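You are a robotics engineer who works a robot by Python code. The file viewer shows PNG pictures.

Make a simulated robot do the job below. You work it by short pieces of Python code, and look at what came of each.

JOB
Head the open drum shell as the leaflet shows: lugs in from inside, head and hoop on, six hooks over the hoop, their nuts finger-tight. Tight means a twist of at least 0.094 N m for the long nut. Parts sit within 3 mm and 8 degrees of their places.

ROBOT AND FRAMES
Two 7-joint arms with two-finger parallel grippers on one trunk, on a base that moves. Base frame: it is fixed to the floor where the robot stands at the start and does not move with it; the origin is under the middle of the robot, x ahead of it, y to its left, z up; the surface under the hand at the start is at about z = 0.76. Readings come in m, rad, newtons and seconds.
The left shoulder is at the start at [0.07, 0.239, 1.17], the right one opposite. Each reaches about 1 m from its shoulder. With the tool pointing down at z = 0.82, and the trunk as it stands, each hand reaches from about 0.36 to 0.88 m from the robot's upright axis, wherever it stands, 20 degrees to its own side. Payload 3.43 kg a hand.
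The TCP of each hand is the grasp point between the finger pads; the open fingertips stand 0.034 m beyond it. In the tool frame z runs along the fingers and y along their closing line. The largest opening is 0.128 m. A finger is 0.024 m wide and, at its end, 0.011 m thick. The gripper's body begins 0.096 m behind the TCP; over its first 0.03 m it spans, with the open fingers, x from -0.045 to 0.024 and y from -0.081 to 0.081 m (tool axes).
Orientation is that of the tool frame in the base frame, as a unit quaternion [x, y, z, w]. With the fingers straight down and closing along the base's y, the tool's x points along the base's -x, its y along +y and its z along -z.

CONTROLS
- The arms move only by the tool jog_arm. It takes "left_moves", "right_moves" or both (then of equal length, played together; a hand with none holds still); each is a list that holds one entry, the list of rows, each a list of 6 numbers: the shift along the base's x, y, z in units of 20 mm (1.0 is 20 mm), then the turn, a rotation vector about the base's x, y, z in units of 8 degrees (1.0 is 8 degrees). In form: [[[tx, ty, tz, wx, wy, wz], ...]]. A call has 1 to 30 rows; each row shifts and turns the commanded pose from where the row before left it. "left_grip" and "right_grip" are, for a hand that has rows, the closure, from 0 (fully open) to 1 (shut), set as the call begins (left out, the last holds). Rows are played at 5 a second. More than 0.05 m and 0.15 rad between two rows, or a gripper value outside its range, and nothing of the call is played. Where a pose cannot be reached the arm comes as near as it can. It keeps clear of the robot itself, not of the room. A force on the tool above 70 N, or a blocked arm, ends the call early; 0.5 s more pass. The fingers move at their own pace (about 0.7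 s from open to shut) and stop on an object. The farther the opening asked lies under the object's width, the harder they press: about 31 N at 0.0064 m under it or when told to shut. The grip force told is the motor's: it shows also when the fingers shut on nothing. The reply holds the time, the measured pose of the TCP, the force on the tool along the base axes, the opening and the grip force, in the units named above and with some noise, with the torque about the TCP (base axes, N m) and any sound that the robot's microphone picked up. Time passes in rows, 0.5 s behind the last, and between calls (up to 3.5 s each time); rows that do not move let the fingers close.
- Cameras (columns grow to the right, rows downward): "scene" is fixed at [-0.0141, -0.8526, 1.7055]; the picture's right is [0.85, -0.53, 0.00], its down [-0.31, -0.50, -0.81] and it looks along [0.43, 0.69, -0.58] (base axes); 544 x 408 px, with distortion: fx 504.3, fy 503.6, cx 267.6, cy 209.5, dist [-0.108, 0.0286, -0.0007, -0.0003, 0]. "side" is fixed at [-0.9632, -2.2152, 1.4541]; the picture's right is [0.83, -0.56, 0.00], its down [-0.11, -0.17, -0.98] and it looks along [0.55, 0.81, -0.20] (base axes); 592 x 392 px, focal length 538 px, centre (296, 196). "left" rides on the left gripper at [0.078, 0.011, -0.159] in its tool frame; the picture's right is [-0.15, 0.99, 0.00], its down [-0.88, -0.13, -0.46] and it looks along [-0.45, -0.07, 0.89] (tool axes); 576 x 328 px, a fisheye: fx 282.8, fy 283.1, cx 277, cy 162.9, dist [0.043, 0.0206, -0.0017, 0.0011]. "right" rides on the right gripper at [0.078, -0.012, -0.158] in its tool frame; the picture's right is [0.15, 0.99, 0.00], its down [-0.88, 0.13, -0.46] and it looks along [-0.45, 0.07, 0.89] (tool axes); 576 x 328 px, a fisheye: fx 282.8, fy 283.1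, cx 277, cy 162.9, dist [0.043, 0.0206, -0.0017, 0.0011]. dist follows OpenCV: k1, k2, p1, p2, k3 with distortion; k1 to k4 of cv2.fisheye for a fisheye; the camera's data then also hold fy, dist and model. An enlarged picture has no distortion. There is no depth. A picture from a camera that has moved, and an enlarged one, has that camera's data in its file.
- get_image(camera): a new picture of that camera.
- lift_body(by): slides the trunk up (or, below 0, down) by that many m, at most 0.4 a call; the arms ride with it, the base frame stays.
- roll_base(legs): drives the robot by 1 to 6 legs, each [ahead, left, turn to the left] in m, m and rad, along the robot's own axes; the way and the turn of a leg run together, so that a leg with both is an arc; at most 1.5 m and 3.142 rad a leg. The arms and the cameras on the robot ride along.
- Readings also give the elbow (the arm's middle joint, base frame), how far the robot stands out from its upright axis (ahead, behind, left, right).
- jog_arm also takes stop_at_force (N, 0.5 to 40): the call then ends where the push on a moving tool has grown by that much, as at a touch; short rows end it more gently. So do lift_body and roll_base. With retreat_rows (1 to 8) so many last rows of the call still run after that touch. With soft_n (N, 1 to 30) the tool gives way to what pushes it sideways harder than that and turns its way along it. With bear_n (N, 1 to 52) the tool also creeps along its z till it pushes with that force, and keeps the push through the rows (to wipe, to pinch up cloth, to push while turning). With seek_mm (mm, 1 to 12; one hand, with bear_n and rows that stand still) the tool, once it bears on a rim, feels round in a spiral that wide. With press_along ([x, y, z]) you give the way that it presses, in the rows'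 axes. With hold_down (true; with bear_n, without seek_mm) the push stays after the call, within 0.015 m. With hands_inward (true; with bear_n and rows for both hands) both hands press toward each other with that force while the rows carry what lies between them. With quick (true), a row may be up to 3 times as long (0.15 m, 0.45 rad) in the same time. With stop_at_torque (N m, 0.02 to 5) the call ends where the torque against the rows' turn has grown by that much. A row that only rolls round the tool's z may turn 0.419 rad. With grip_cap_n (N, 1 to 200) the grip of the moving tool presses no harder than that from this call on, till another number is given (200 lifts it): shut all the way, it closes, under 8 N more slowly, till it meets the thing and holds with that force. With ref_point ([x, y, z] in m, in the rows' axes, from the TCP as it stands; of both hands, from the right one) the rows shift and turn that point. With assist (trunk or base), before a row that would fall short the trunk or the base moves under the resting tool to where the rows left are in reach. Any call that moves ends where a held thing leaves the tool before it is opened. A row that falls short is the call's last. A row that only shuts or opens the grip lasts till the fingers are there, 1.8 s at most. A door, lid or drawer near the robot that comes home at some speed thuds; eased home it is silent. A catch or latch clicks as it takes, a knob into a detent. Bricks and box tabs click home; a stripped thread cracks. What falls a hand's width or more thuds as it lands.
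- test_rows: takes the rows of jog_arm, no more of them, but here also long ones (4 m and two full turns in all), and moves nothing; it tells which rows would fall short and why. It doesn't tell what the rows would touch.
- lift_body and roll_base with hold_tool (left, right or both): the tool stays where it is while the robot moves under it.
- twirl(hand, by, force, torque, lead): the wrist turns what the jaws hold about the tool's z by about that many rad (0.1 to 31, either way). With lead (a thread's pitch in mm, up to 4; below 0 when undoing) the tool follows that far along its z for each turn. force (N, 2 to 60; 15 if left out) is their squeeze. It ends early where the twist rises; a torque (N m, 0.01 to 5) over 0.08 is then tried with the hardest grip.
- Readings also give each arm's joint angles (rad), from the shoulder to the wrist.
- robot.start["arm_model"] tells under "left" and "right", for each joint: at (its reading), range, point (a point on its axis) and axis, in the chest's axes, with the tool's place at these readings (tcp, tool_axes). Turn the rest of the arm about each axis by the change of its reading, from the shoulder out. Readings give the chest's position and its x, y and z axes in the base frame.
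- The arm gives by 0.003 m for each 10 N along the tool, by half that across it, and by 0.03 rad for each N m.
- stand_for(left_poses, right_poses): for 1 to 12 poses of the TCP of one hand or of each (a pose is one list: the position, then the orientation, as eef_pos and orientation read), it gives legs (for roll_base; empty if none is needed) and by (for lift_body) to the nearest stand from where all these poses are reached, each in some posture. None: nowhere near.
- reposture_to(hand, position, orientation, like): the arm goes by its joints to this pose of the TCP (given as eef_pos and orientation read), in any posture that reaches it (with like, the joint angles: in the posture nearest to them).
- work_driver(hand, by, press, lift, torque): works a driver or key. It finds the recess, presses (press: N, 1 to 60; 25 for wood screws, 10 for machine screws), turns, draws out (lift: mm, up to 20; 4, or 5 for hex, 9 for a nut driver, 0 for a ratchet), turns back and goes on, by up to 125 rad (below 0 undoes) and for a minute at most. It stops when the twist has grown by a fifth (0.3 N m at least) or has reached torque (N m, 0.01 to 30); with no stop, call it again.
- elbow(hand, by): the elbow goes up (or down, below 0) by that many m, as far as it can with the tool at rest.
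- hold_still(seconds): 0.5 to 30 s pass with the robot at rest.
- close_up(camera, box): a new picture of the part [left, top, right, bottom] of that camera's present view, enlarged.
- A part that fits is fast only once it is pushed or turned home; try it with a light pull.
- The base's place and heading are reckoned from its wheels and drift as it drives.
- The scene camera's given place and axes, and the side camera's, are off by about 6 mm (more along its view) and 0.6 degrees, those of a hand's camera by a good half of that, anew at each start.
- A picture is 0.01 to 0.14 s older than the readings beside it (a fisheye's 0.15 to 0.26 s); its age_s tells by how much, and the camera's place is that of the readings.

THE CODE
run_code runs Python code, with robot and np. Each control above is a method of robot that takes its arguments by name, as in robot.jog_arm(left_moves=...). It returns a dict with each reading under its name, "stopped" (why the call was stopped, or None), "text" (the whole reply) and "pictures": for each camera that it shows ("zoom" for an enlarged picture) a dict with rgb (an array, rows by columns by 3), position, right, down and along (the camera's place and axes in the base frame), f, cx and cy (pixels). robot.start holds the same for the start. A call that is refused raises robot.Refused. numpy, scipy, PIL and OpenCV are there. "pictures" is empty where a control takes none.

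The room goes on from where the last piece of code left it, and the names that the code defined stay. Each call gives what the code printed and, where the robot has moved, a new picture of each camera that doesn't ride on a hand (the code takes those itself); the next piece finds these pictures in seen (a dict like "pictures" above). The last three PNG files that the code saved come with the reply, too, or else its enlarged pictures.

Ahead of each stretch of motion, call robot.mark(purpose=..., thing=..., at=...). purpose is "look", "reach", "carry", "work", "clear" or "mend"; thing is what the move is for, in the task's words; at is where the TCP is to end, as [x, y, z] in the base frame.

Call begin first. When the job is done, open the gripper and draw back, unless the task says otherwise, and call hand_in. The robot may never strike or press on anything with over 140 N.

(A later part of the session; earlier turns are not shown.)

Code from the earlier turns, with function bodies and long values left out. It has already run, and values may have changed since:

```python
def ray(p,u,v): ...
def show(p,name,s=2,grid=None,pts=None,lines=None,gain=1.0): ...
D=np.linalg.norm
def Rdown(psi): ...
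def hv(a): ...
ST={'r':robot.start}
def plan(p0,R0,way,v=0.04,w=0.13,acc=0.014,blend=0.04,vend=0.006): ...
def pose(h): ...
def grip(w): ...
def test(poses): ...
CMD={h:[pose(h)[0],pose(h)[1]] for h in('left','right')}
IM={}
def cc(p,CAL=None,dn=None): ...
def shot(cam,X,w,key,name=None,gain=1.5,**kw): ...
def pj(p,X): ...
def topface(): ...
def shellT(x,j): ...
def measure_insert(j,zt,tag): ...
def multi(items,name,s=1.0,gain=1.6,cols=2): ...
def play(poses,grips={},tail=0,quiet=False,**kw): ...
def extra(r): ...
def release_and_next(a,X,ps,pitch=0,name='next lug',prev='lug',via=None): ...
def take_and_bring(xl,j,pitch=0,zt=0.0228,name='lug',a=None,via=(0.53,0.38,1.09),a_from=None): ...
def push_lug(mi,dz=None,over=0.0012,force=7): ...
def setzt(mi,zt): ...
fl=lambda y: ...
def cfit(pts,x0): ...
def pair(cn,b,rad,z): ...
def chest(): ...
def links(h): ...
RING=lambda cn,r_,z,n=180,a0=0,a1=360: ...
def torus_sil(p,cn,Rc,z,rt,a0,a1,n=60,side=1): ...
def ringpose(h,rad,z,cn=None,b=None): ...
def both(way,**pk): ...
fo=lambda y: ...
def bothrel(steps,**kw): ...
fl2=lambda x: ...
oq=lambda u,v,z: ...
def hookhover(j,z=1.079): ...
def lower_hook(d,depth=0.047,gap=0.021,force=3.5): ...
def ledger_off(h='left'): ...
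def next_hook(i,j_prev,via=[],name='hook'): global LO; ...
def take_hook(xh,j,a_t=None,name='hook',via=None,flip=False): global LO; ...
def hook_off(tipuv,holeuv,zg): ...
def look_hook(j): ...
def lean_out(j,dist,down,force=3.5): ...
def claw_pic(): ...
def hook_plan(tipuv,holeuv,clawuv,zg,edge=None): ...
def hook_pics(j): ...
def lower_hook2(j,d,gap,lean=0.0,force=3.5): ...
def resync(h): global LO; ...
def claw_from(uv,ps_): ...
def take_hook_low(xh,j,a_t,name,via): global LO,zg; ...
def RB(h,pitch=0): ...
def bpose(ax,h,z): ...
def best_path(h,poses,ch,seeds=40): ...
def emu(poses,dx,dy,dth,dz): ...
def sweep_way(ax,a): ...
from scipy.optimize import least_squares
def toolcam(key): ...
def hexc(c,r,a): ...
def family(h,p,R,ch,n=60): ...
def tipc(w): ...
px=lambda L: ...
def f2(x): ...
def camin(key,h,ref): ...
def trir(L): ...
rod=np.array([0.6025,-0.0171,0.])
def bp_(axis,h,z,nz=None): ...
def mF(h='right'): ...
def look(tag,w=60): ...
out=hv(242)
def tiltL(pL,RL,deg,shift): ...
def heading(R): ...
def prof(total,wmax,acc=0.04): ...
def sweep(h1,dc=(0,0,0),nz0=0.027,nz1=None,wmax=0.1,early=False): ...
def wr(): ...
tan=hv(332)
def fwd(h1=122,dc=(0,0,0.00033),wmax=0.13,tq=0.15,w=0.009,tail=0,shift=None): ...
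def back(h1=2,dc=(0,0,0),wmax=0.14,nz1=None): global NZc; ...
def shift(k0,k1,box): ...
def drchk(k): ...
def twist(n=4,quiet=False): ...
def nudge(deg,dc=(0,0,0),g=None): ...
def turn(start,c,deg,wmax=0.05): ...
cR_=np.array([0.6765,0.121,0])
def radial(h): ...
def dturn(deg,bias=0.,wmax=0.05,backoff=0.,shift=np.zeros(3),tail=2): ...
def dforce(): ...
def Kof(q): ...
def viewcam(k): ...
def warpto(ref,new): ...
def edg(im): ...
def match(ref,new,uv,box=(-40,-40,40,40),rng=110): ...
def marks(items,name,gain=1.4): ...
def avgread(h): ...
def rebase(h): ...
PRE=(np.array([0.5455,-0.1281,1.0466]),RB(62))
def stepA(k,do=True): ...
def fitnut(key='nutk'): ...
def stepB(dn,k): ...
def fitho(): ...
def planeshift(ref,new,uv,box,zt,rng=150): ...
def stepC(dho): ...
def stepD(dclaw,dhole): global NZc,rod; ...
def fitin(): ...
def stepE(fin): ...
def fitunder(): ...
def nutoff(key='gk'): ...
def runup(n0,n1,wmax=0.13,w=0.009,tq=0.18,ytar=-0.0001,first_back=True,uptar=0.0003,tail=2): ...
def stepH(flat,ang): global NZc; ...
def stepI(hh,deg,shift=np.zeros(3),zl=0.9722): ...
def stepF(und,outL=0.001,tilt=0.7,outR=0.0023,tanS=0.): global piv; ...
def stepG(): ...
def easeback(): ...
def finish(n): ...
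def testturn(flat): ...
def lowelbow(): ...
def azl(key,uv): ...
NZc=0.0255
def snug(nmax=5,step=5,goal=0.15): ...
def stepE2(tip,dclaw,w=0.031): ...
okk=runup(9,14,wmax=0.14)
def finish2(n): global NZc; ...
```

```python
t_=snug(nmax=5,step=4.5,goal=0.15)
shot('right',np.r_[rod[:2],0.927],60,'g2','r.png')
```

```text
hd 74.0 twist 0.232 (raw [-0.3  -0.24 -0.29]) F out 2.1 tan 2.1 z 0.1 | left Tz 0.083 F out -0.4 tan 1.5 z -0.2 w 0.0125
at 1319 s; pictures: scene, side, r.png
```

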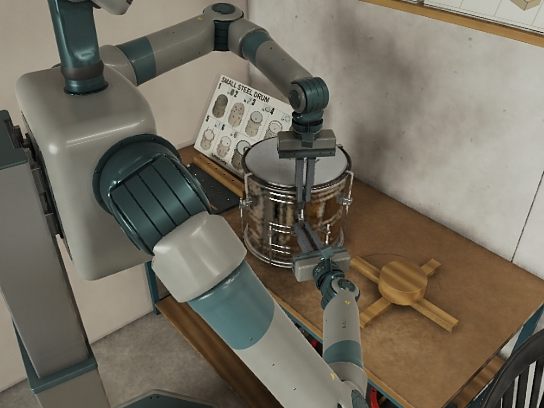

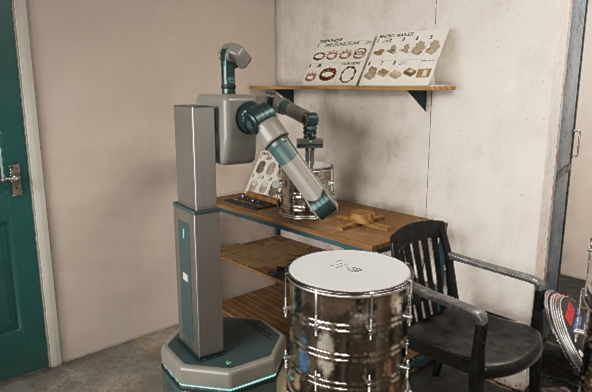

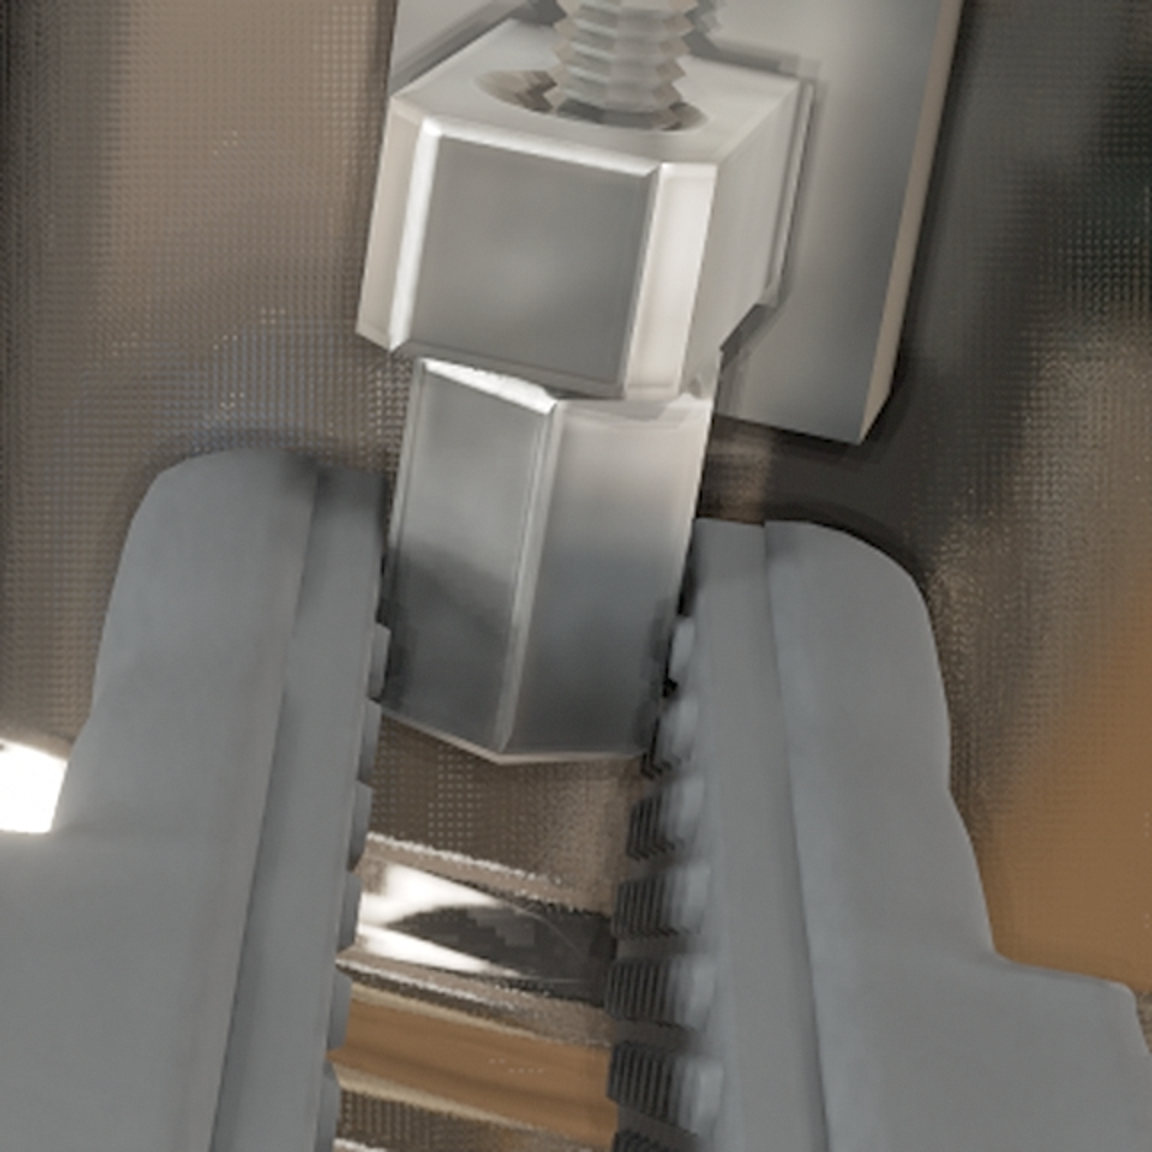

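```python
nudge(3,dc=tan*0.0002);twist(2)
shot('right',np.r_[rod[:2],0.927],60,'g2','r.png');print(ST['r']['text'][-300:])
```

```text
hd 77.1 twist 0.255 (raw [-0.35 -0.34 -0.28]) F out -0.5 tan 2.5 z 0.2 | left Tz 0.097 F out 0.7 tan 2.1 z 0.0 w 0.0129
0.3164, -0.5189, 0.9842]
trunk travel left (down, up): [-0.794, 0.146]
robot x, y, heading: [0.0815, -0.0568, -0.002]
stands out: [0.586, 0.299, 0.431, 0.546]
chest position: [0.0875, -0.0618, 1.313]
chest axes: [[1.0, 0.0008, -0.0043], [-0.0008, 1.0, 0.0009], [0.0043, -0.0009, 1.0]]
stops so far: 1
at 1321 s; pictures: scene, side, r.png
```

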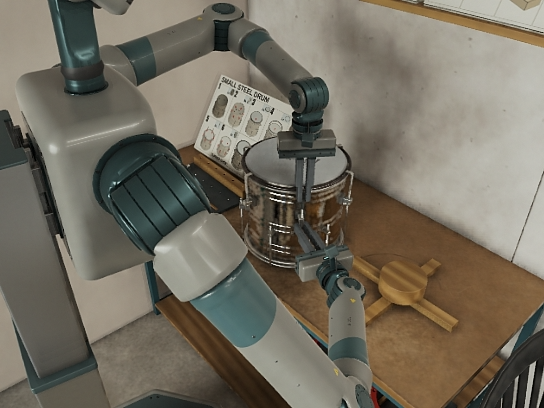

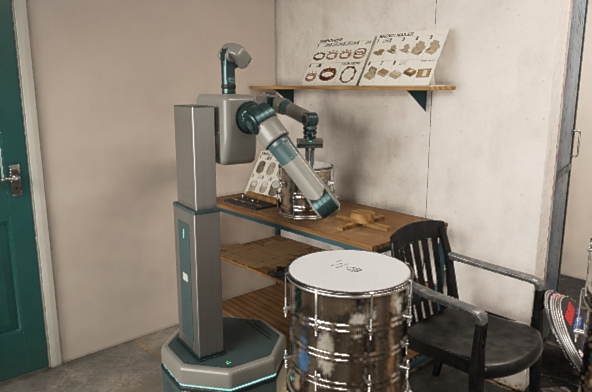

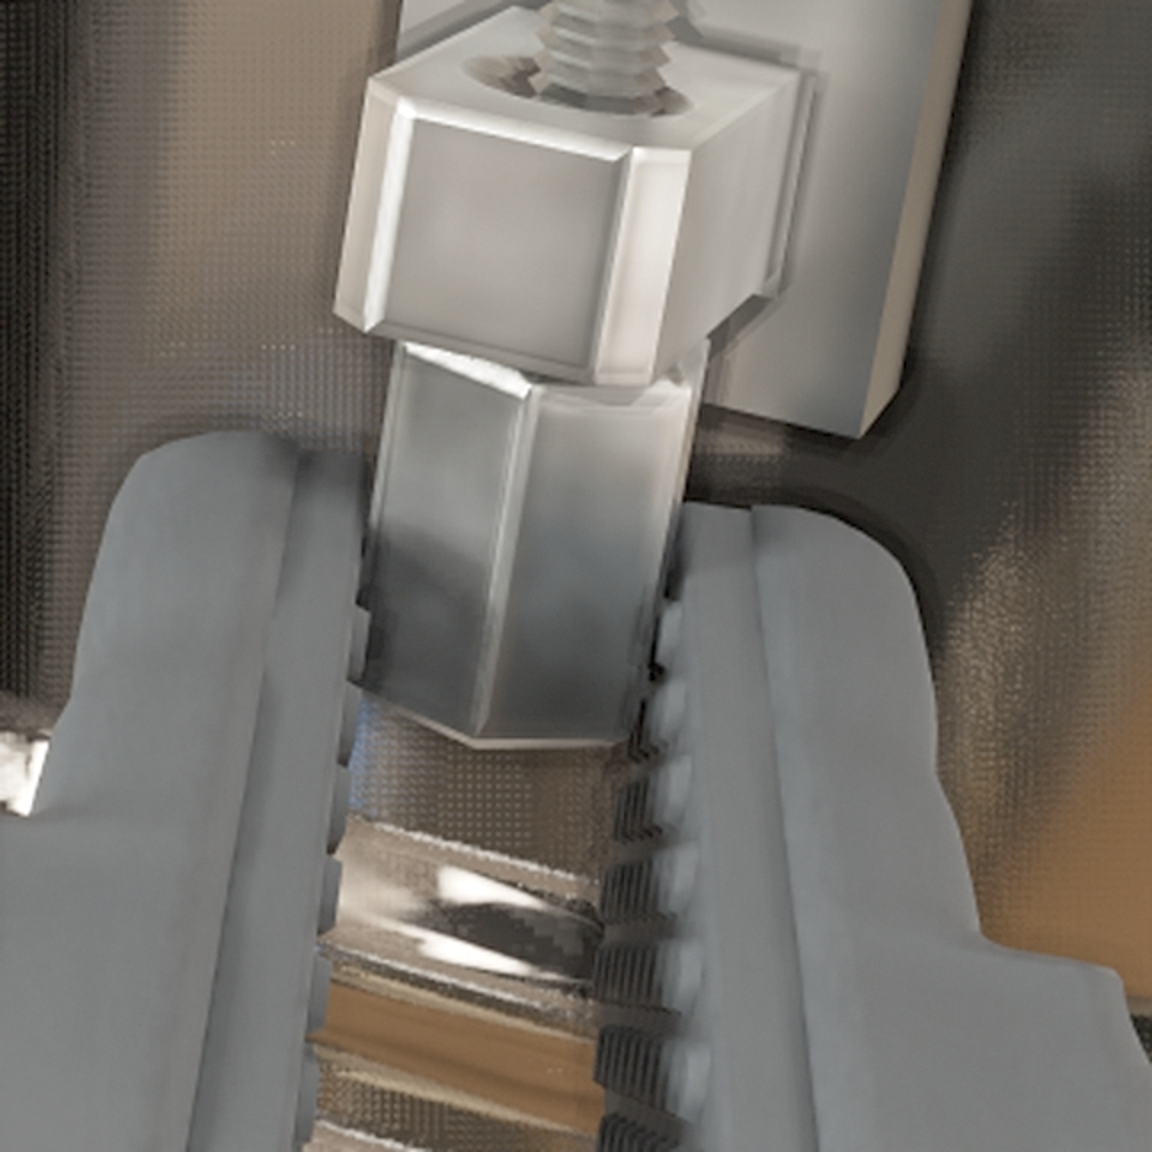

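```python
for fl_ in(70,72,74):
    print(fl_);testturn(fl_)
print(ST['r']['right_joint angles'])
```

```text
70
test: every row is in reach
72
test: every row is in reach
74
test: every row is in reach
[0.419, 0.602, -1.025, 1.716, -0.641, 0.461, -1.862]
at 1321 s; pictures: scene, side
```

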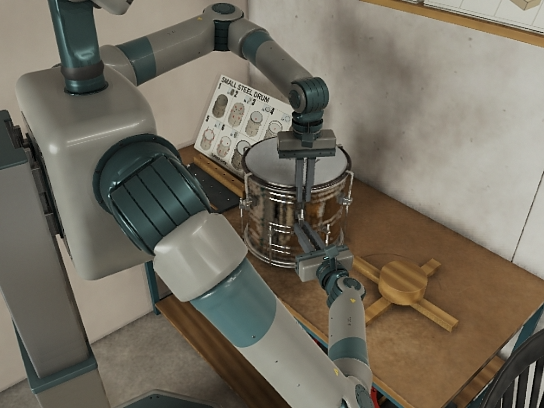

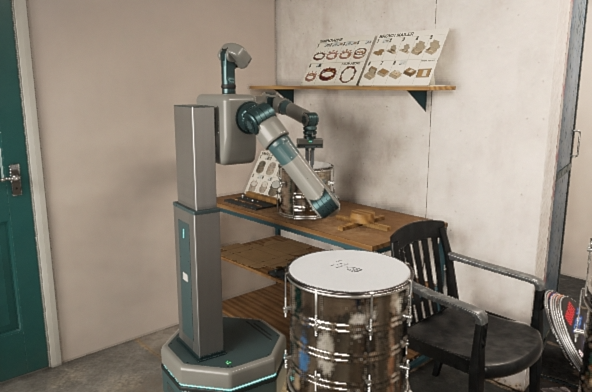

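```python
hh=stepH(70.5,62.2)
multi([cc(IM['t1l']),cc(IM['tk_l'])],'l.png',s=1.5)
```

```text
claw [-6.818  -5.6312  0.    ] hoop [-1.7247 -0.5794  0.    ] nut y 0.2 up 1.9 scores 0.67 0.65 0.71
at 1326 s; pictures: scene, side, r.png, l.png
```

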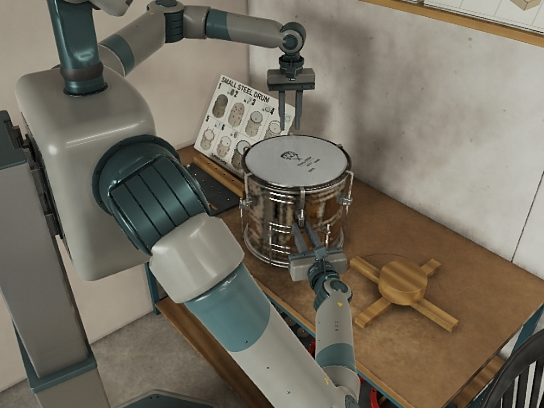

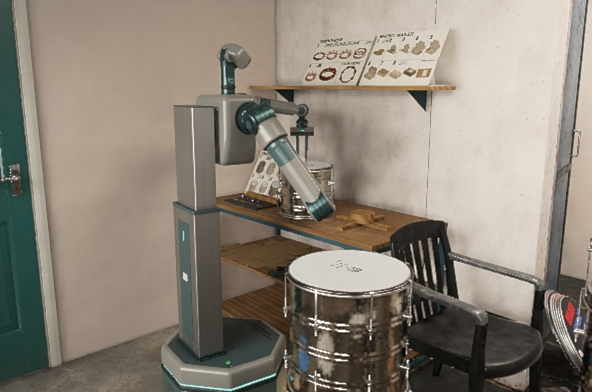

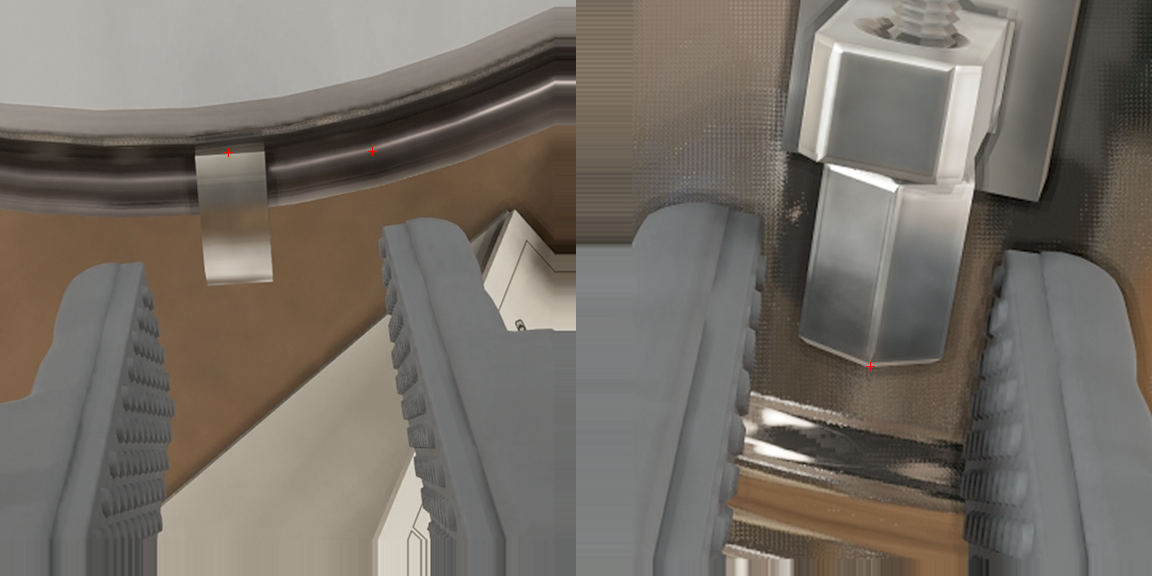

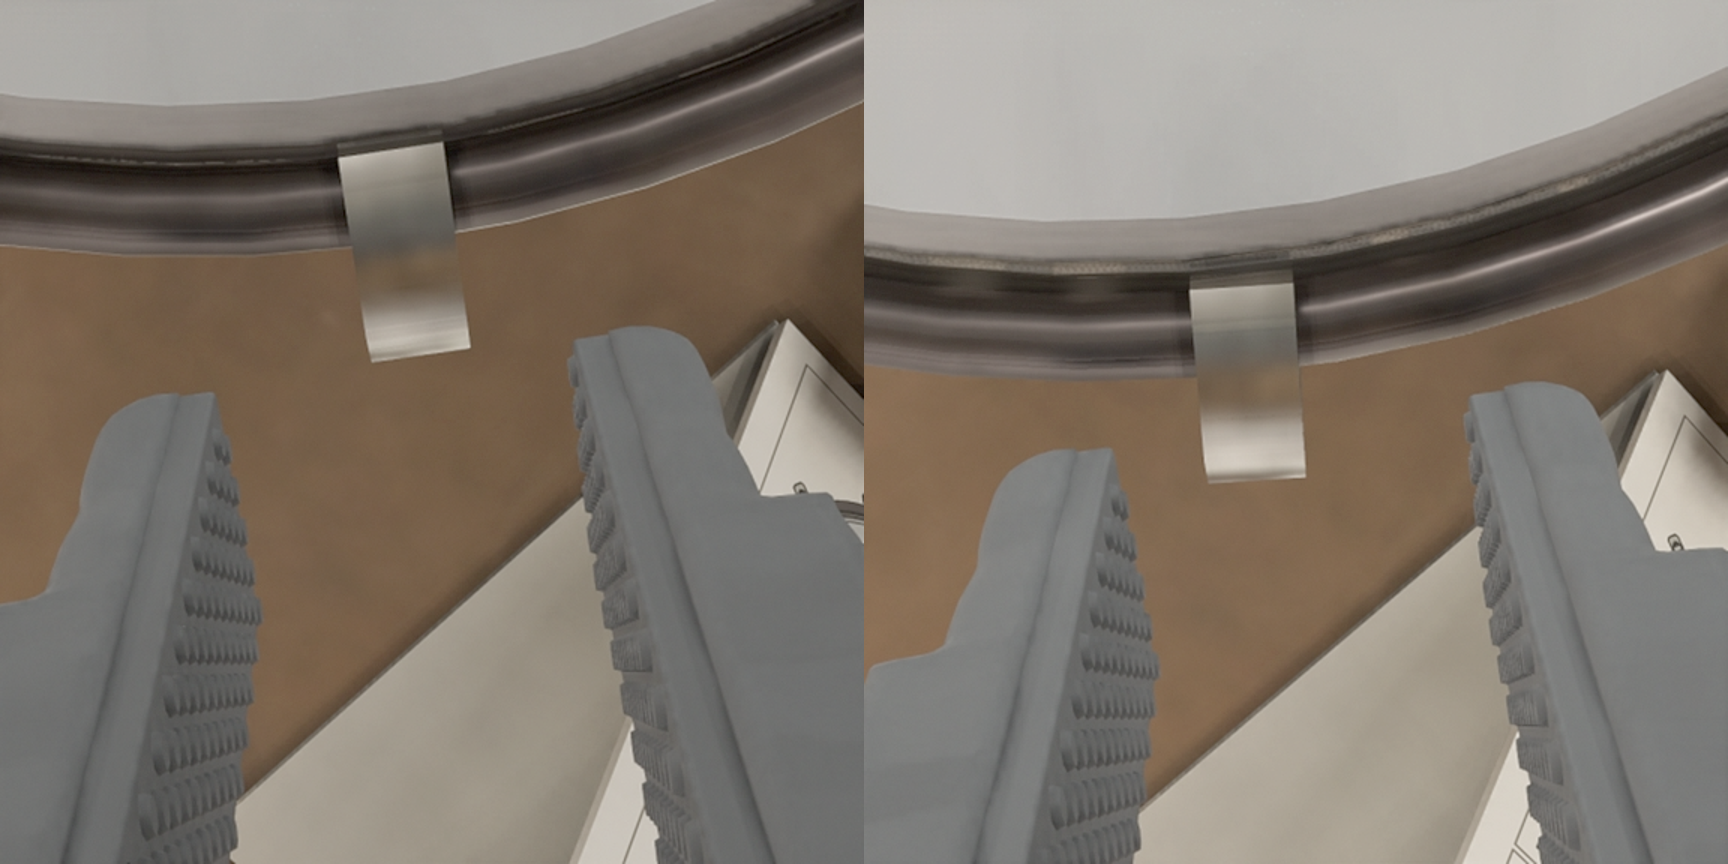

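```python
p,R=pose('right');print('near nut',p+R[:,2]*0.027)
hh=(hh[0],np.array([-0.0065,0,0]),hh[2],hh[3],hh[4])
okI=stepI(hh,-61.3,zl=0.9735)
print(okI)
if okI: twist(1)
```

```text
near nut [ 0.6018 -0.015   0.9158]
l t 1328.6 p [0.7563 0.2673 0.9738] psi 63.6 F [0.86, -0.46, 0.1] T [-0.02, -0.08, 0.01] w 0.0135 30.6 err [0.1 1.9 0.3] [ 0.9 -0.4  1.4] rows 1
r t 1328.6 p [ 0.5915 -0.0415  0.9167] psi -3.5 F [0.14, 0.11, -0.14] T [0.05, 0.02, -0.05] w 0.0123 31.3 err [-1.2  1.  -0.8] [-0.  -0.5 -0.2] rows 1
  >> stops so far: 1
left ang 1.6 F out -1.8 ccw 1.2 z 1.5 T [0.02, 0.12, -0.15] w 0.0135 
right ang 181.2 F out -1.4 ccw -1.9 z -0.1 T [-0.03, -0.01, -0.06] w 0.0123 
True
hd 10.2 twist 0.085 (raw [-0.06 -0.01]) F out -2.3 tan -0.1 z -0.5 | left Tz -0.115 F out 0.1 tan -2.6 z 1.4 w 0.0123
at 1335 s; pictures: scene, side, z.png
```

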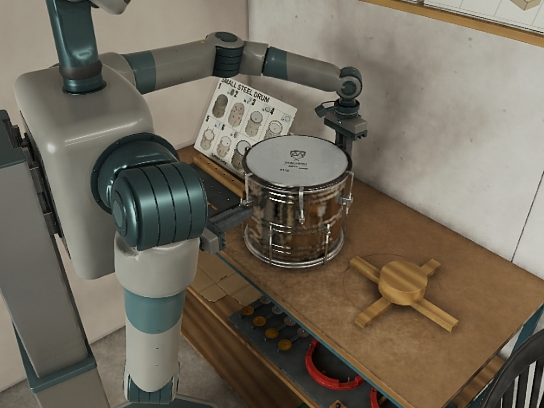

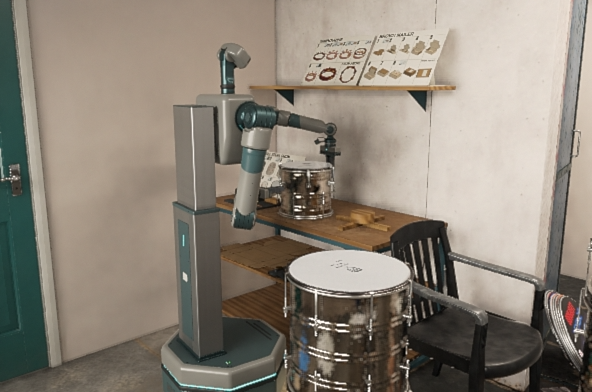

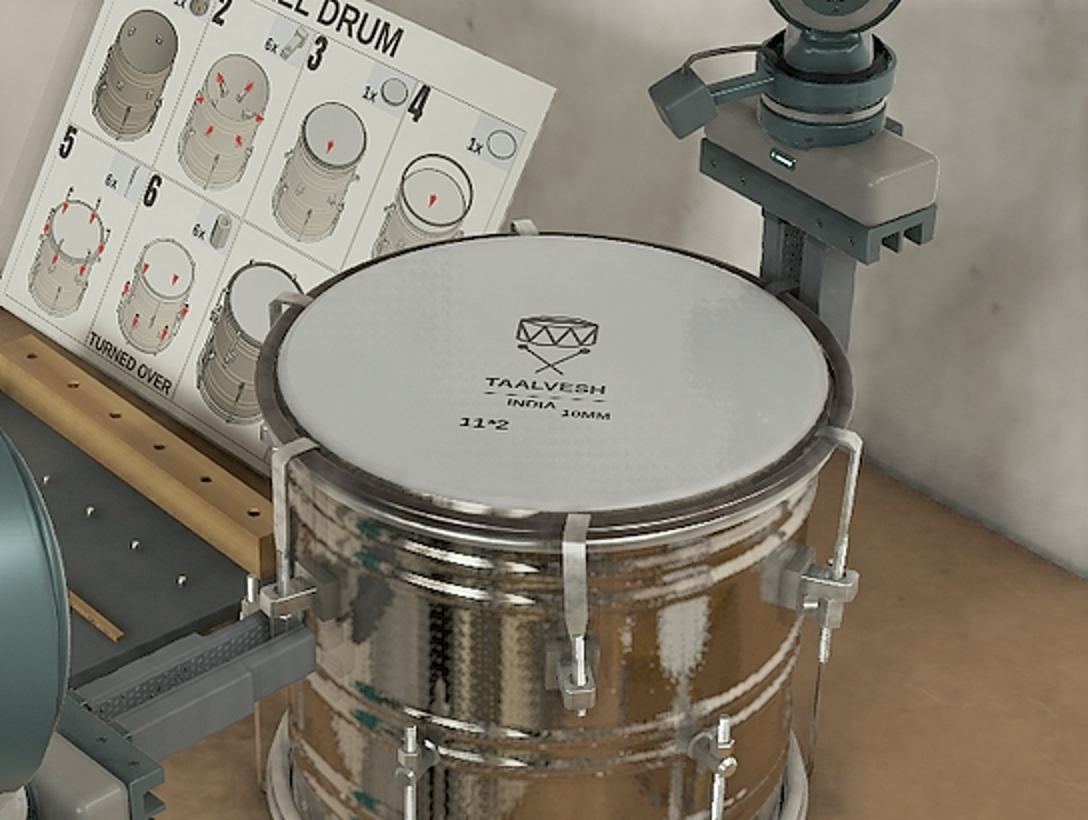

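```python
shot('scene',np.r_[(cR_+hv(62)*0.155)[:2],1.025],40,'h3s','z.png')
shot('scene',np.r_[(cR_+hv(122)*0.155)[:2],1.025],40,'h4s','a.png')
raw=robot.get_image(camera='left')['pictures']['left'];show(raw,'l.png',s=2,gain=1.4)
```

```text
at 1335 s; pictures: z.png, a.png, l.png
```

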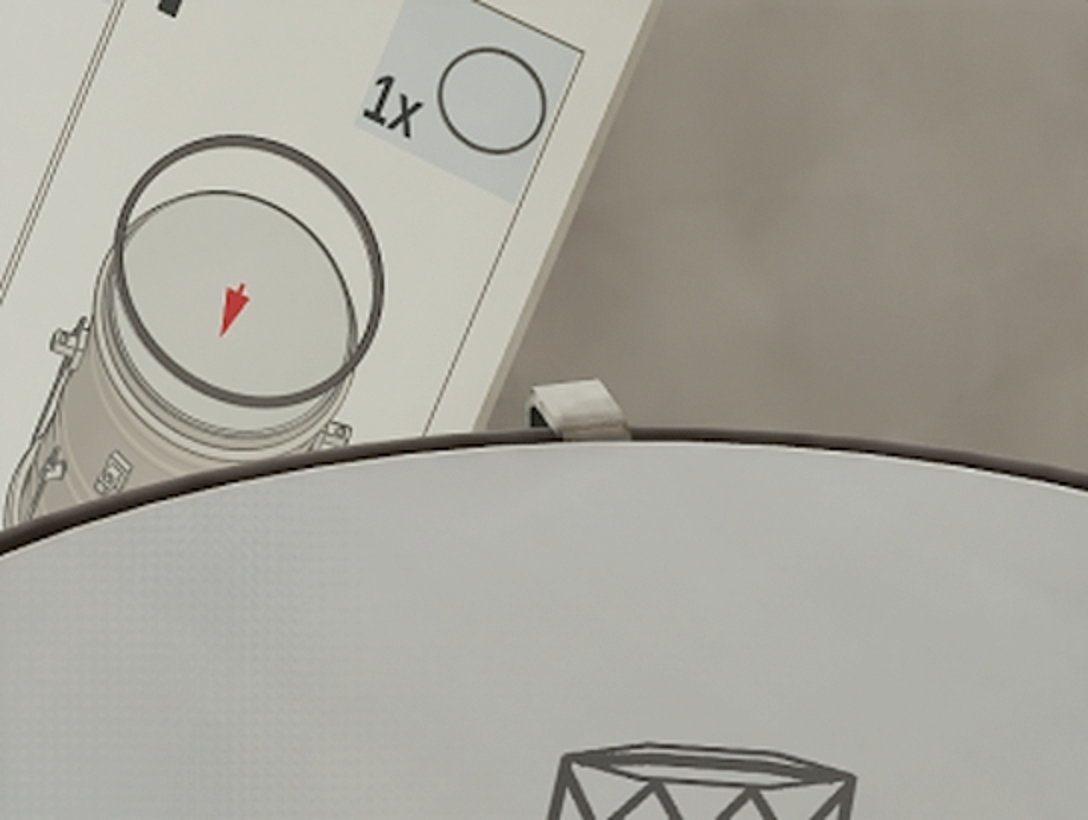

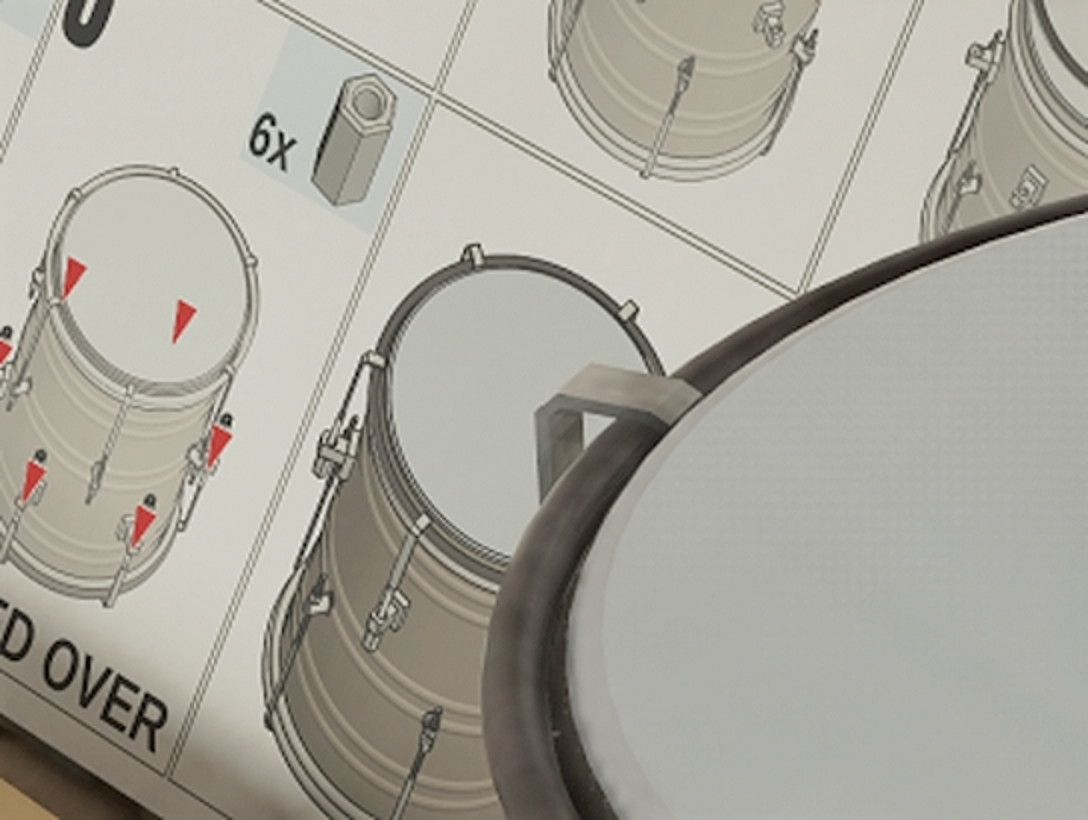

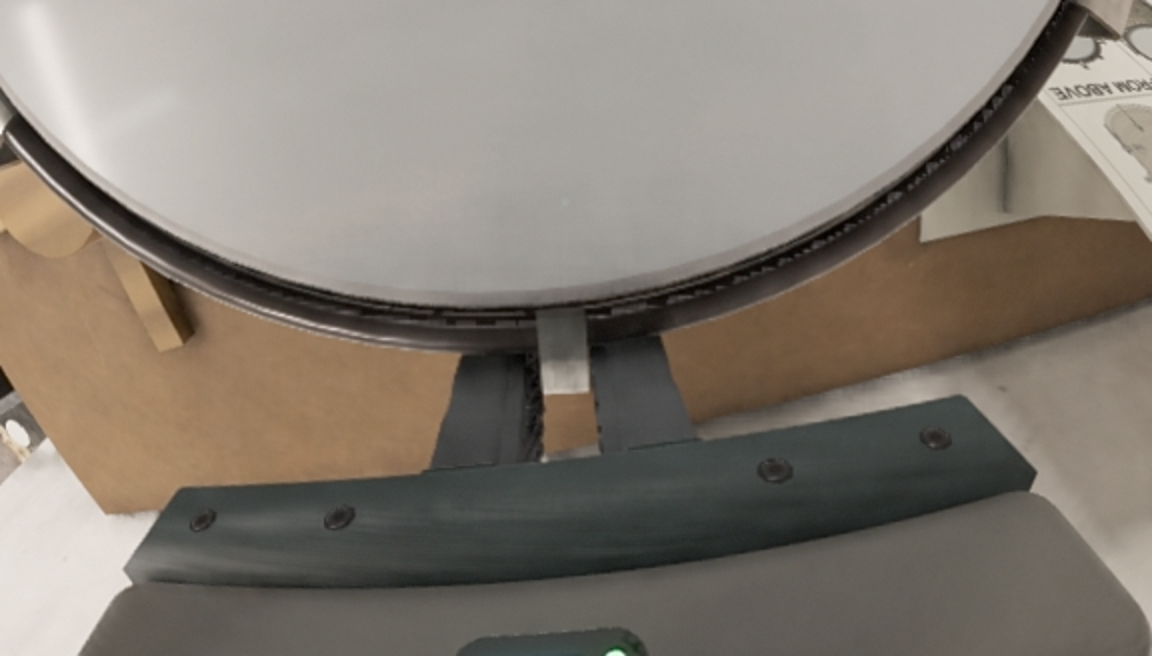

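```python
u=radial('left')
robot.mark(purpose='clear',thing='drum',at=[float(v) for v in CMD['left'][0]+[0,0,0.11]])
play({'left':[tuple(CMD['left'])],'right':[tuple(CMD['right'])]},{'left':grip(0.028),'right':grip(0.026)},quiet=True)
rebase('left');rebase('right')
pL,RL=CMD['left'];pR,RR=CMD['right']
topL=np.r_[(pL+u*0.003)[:2],1.086]
h0=heading(RR)
wr_=[(pR-RR[:,2]*0.04,RR,0.015),(np.array([0.475,-0.03,0.99]),RB((h0+62)/2),0.05),PRE]
pl=plan(pL,RL,[(topL,RL)]);pr=plan(pR,RR,wr_,v=0.025)
if 'every row' in test({'left':pl,'right':pr}):
    play({'left':pl,'right':pr})
    cD=cR_.copy()
    for k,a in((1,302),(2,2),(3,62)):
        shot('left',np.r_[(cD+hv(a)*0.152)[:2],1.028],56,'hy%d'%k)
    multi([cc(IM['hy%d'%k]) for k in(1,2,3)],'l.png',s=1.0,cols=3)
    show(IM['hy1']['raw'],'a.png',gain=1.4)
```

```text
test: every row is in reach
l t 1339.9 p [0.8458 0.1244 1.0868] psi 3.8 F [-0.2, 0.2, -0.3] T [0.06, 0.02, -0.01] w 0.0285 0.1 err [-1.  -0.2  0.8] [ 0.2 -0.7  1.5] rows 15
r t 1339.9 p [ 0.5451 -0.1289  1.0471] psi -40.9 F [0.3, -0.8, -0.1] T [0.02, 0.02, -0.02] w 0.0263 0.0 err [-0.4 -0.8  0.5] [-0.3 -0.4 -0.6] rows 15
  >> stops so far: 1
at 1340 s; pictures: scene, side, l.png, a.png
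```

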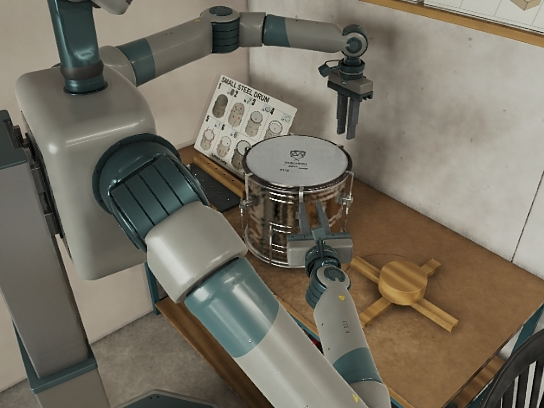

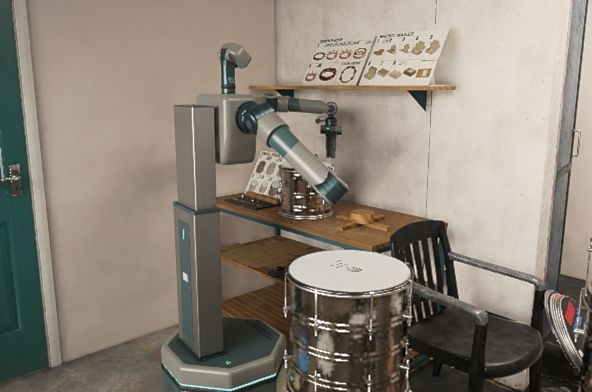

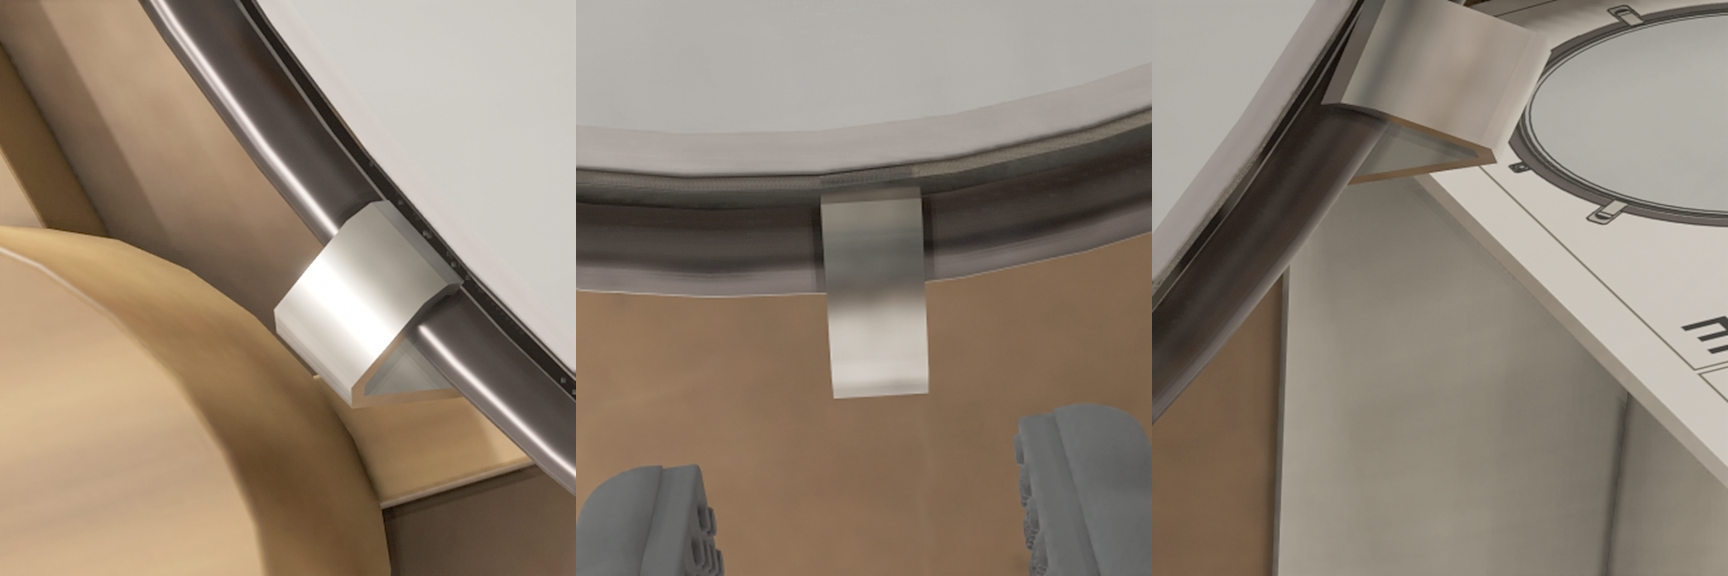

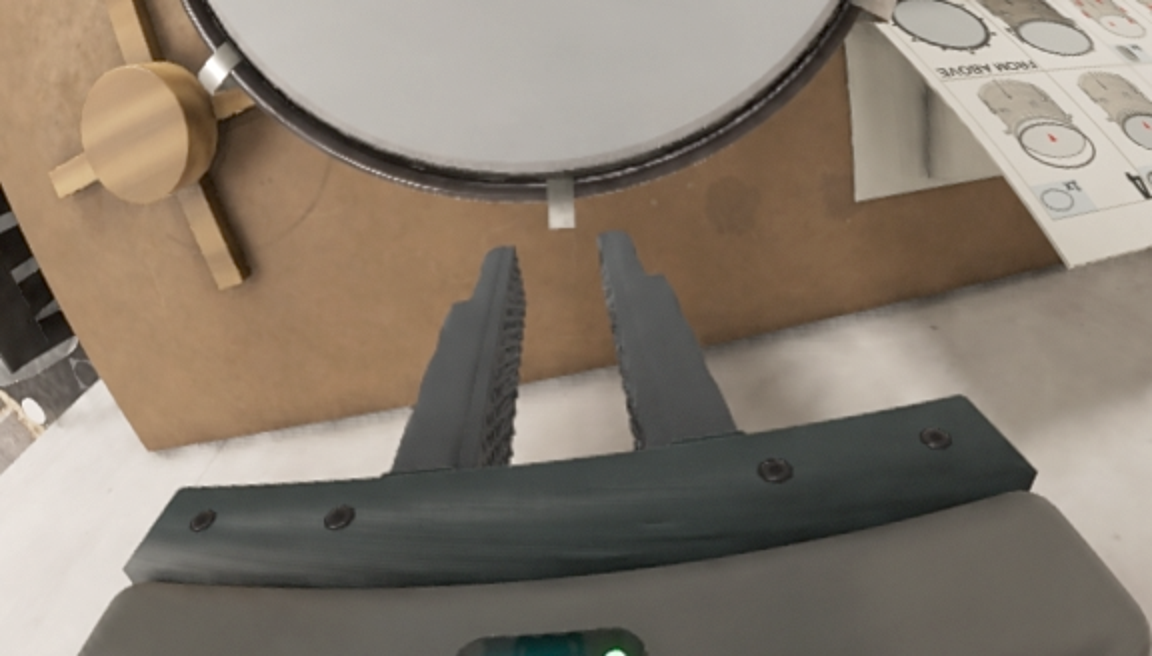

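```python
def onh(key,uv,z,s=1.0):
    o,d=ray(cc(IM[key]),(uv[0]+.5)/s-.5,(uv[1]+.5)/s-.5);return o+d*(z-o[2])/d[2]
def yaw(key,a,b,z=1.030,s=1.0,c=None):
    A,B=onh(key,a,z,s),onh(key,b,z,s);m=(A+B)/2;c=cD if c is None else c
    ang=np.degrees(np.arctan2(*(m-c)[[1,0]]));e=np.degrees(np.arctan2(*(B-A)[[1,0]]))
    y=(e-ang)%180-90
    print(key,'width %.1f ang %.1f R %.1f yaw(ccw) %.1f'%(D(B-A)*1e3,ang%360,D((m-c)[:2])*1e3,y));return y
# hoop centre from its outer edge
pts=[onh('hy1',uv,1.022) for uv in((143,5),(215,112),(322,243),(420,345),(570,488))]+[onh('hy2',uv,1.022) for uv in((3,291),(120,296),(245,294),(355,282),(570,234))]+[onh('hy3',uv,1.022) for uv in((2,418),(100,307),(198,182))]
P_=np.array(pts)[:,:2];o=least_squares(lambda x:np.hypot(*(P_-x[:2]).T)-x[2],[0.676,0.121,0.15],x_scale=1e-3);print(o.x,(o.fun*1e3).round(1))
cD=np.r_[o.x[:2],0]
yaw('hy1',(276,307),(353,388));yaw('hy1',(383,200),(460,283),1.026)
yaw('hy2',(257,398),(353,393));yaw('hy2',(245,203),(346,198),1.026)
yaw('hy3',(345,150),(398,33))
show(cc(IM['hy3']),'l.png',gain=1.3);show(cc(IM['hy1']),'a.png',gain=1.0)
```

```text
[0.6804 0.1239 0.1492] [ 0.1  0.4  0.1 -0.5 -0.3  0.2  0.   0.1  0.1  0.  -0.4 -0.1  0.3]
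hy1 width 10.0 ang 301.3 R 154.6 yaw(ccw) 0.0
hy1 width 10.1 ang 301.0 R 138.0 yaw(ccw) 1.6
hy2 width 9.8 ang 1.1 R 158.2 yaw(ccw) -2.8
hy2 width 10.1 ang 1.5 R 139.3 yaw(ccw) -3.4
hy3 width 10.1 ang 61.7 R 156.4 yaw(ccw) 12.1
at 1340 s; pictures: l.png, a.png
```

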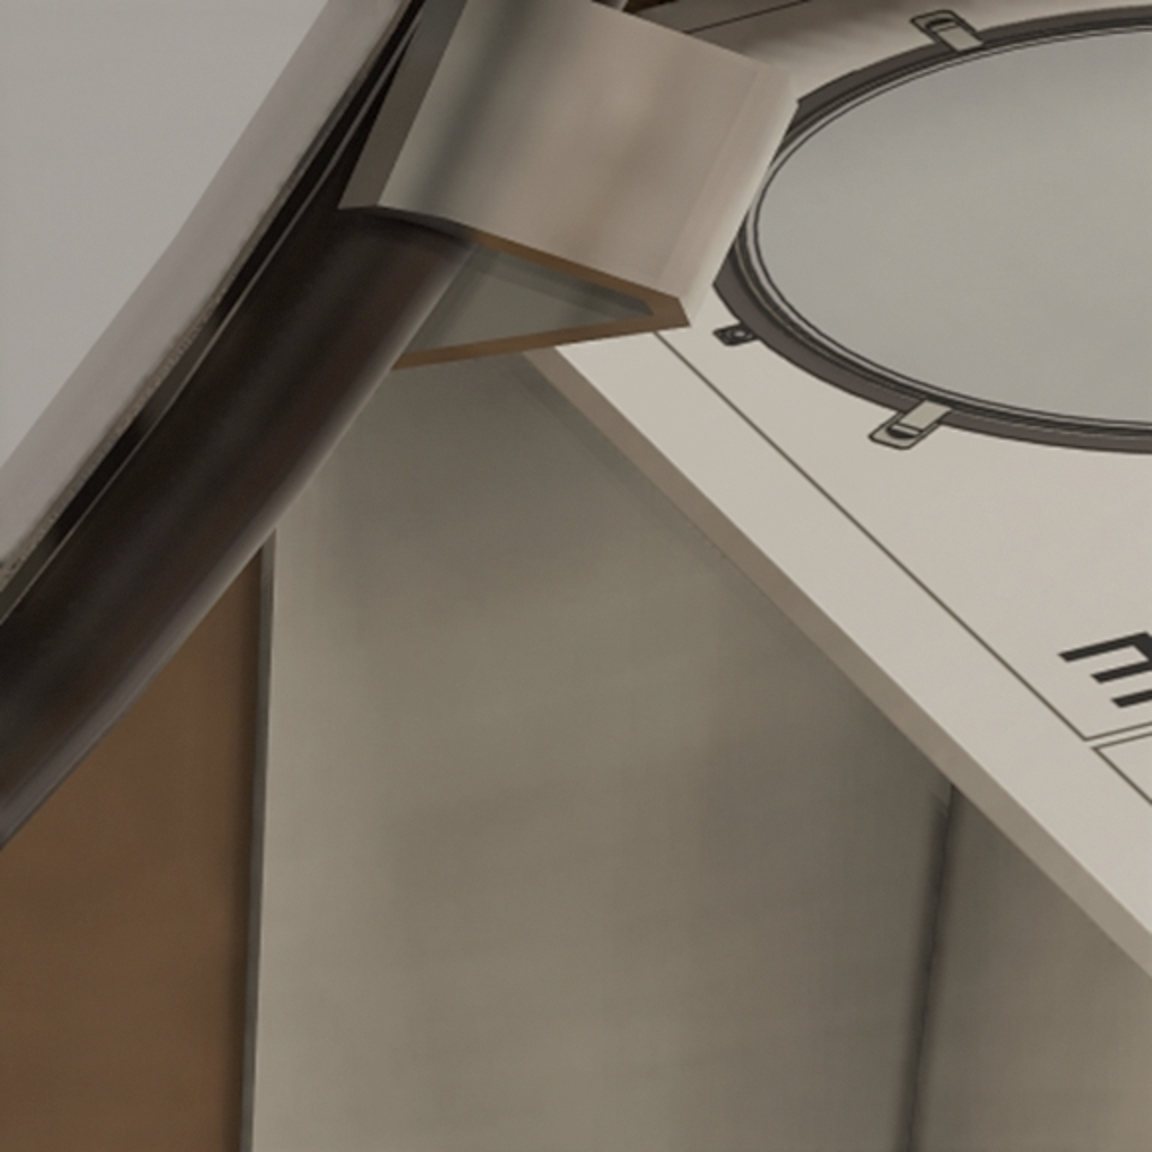

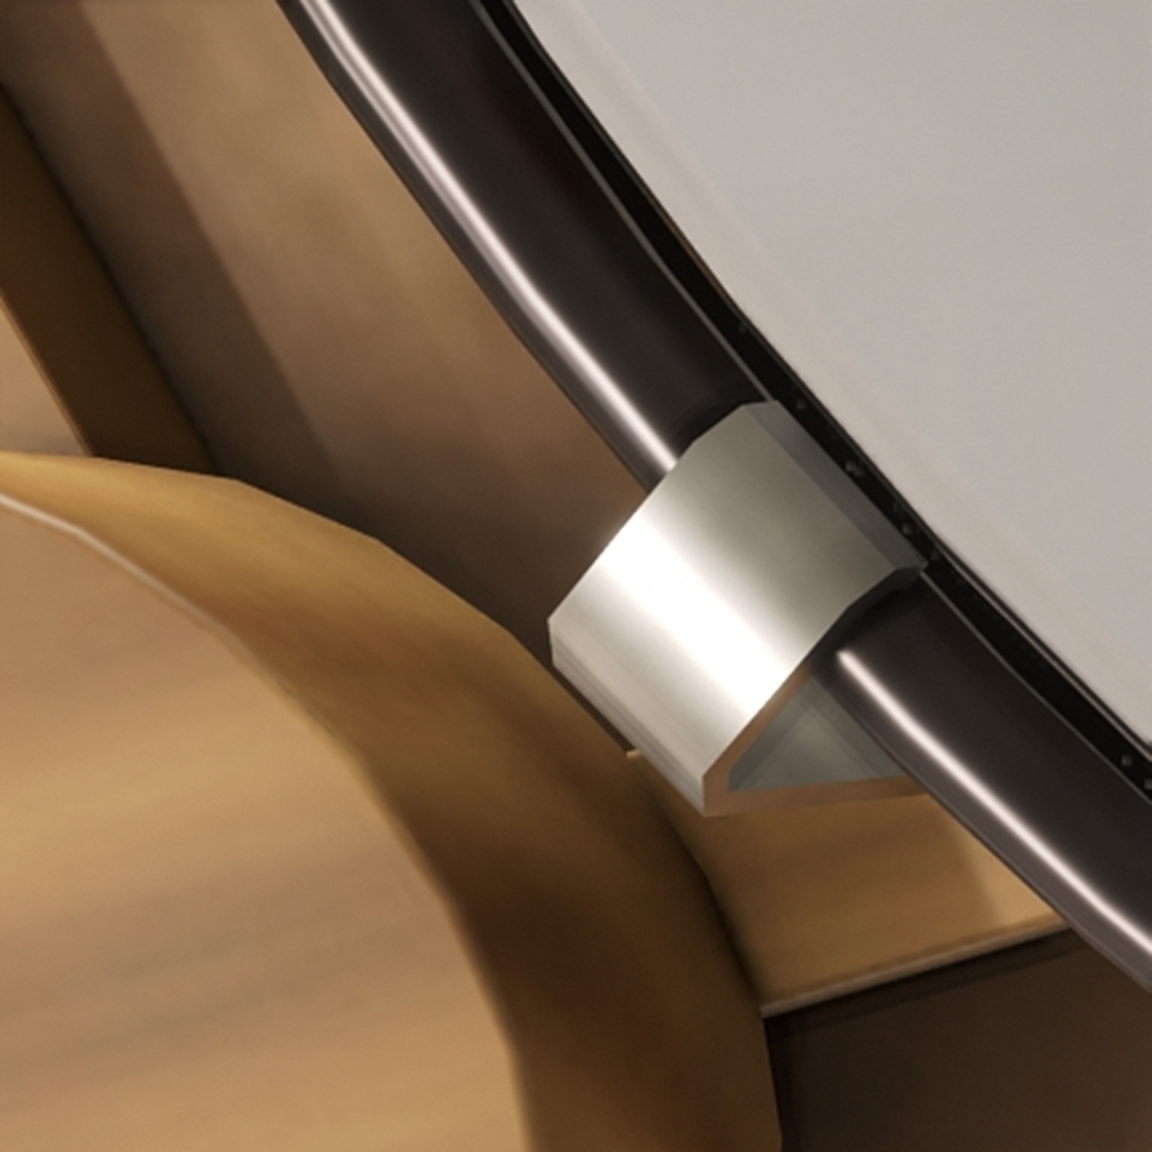

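```python
G=cD+hv(61.7)*0.163-(avgread('left')-CMD['left'][0])*[1,1,0]*0
robot.mark(purpose='mend',thing='hook 3 (square it on the hoop)',at=[float(G[0]),float(G[1]),1.046])
pL,RL=CMD['left']
pl=plan(pL,RL,[(np.r_[G[:2],1.088],Rdown(61),0.02),(np.r_[G[:2],1.0725],Rdown(61))])
if 'every row' in test({'left':pl}):
    play({'left':pl},{'left':grip(0.026)})
    shot('left',np.r_[(cD+hv(62)*0.155)[:2],1.028],70,'h3a','l.png')
```

```text
test: every row is in reach
l t 1342.7 p [0.7575 0.2691 1.0717] psi 62.3 F [-0.3, 0.0, -0.4] T [0.03, -0.01, 0.0] w 0.0263 0.2 err [-0.2  1.7 -0.8] [ 0.9 -0.6  1.3] rows 11
  >> stops so far: 1
at 1343 s; pictures: scene, side, l.png
```

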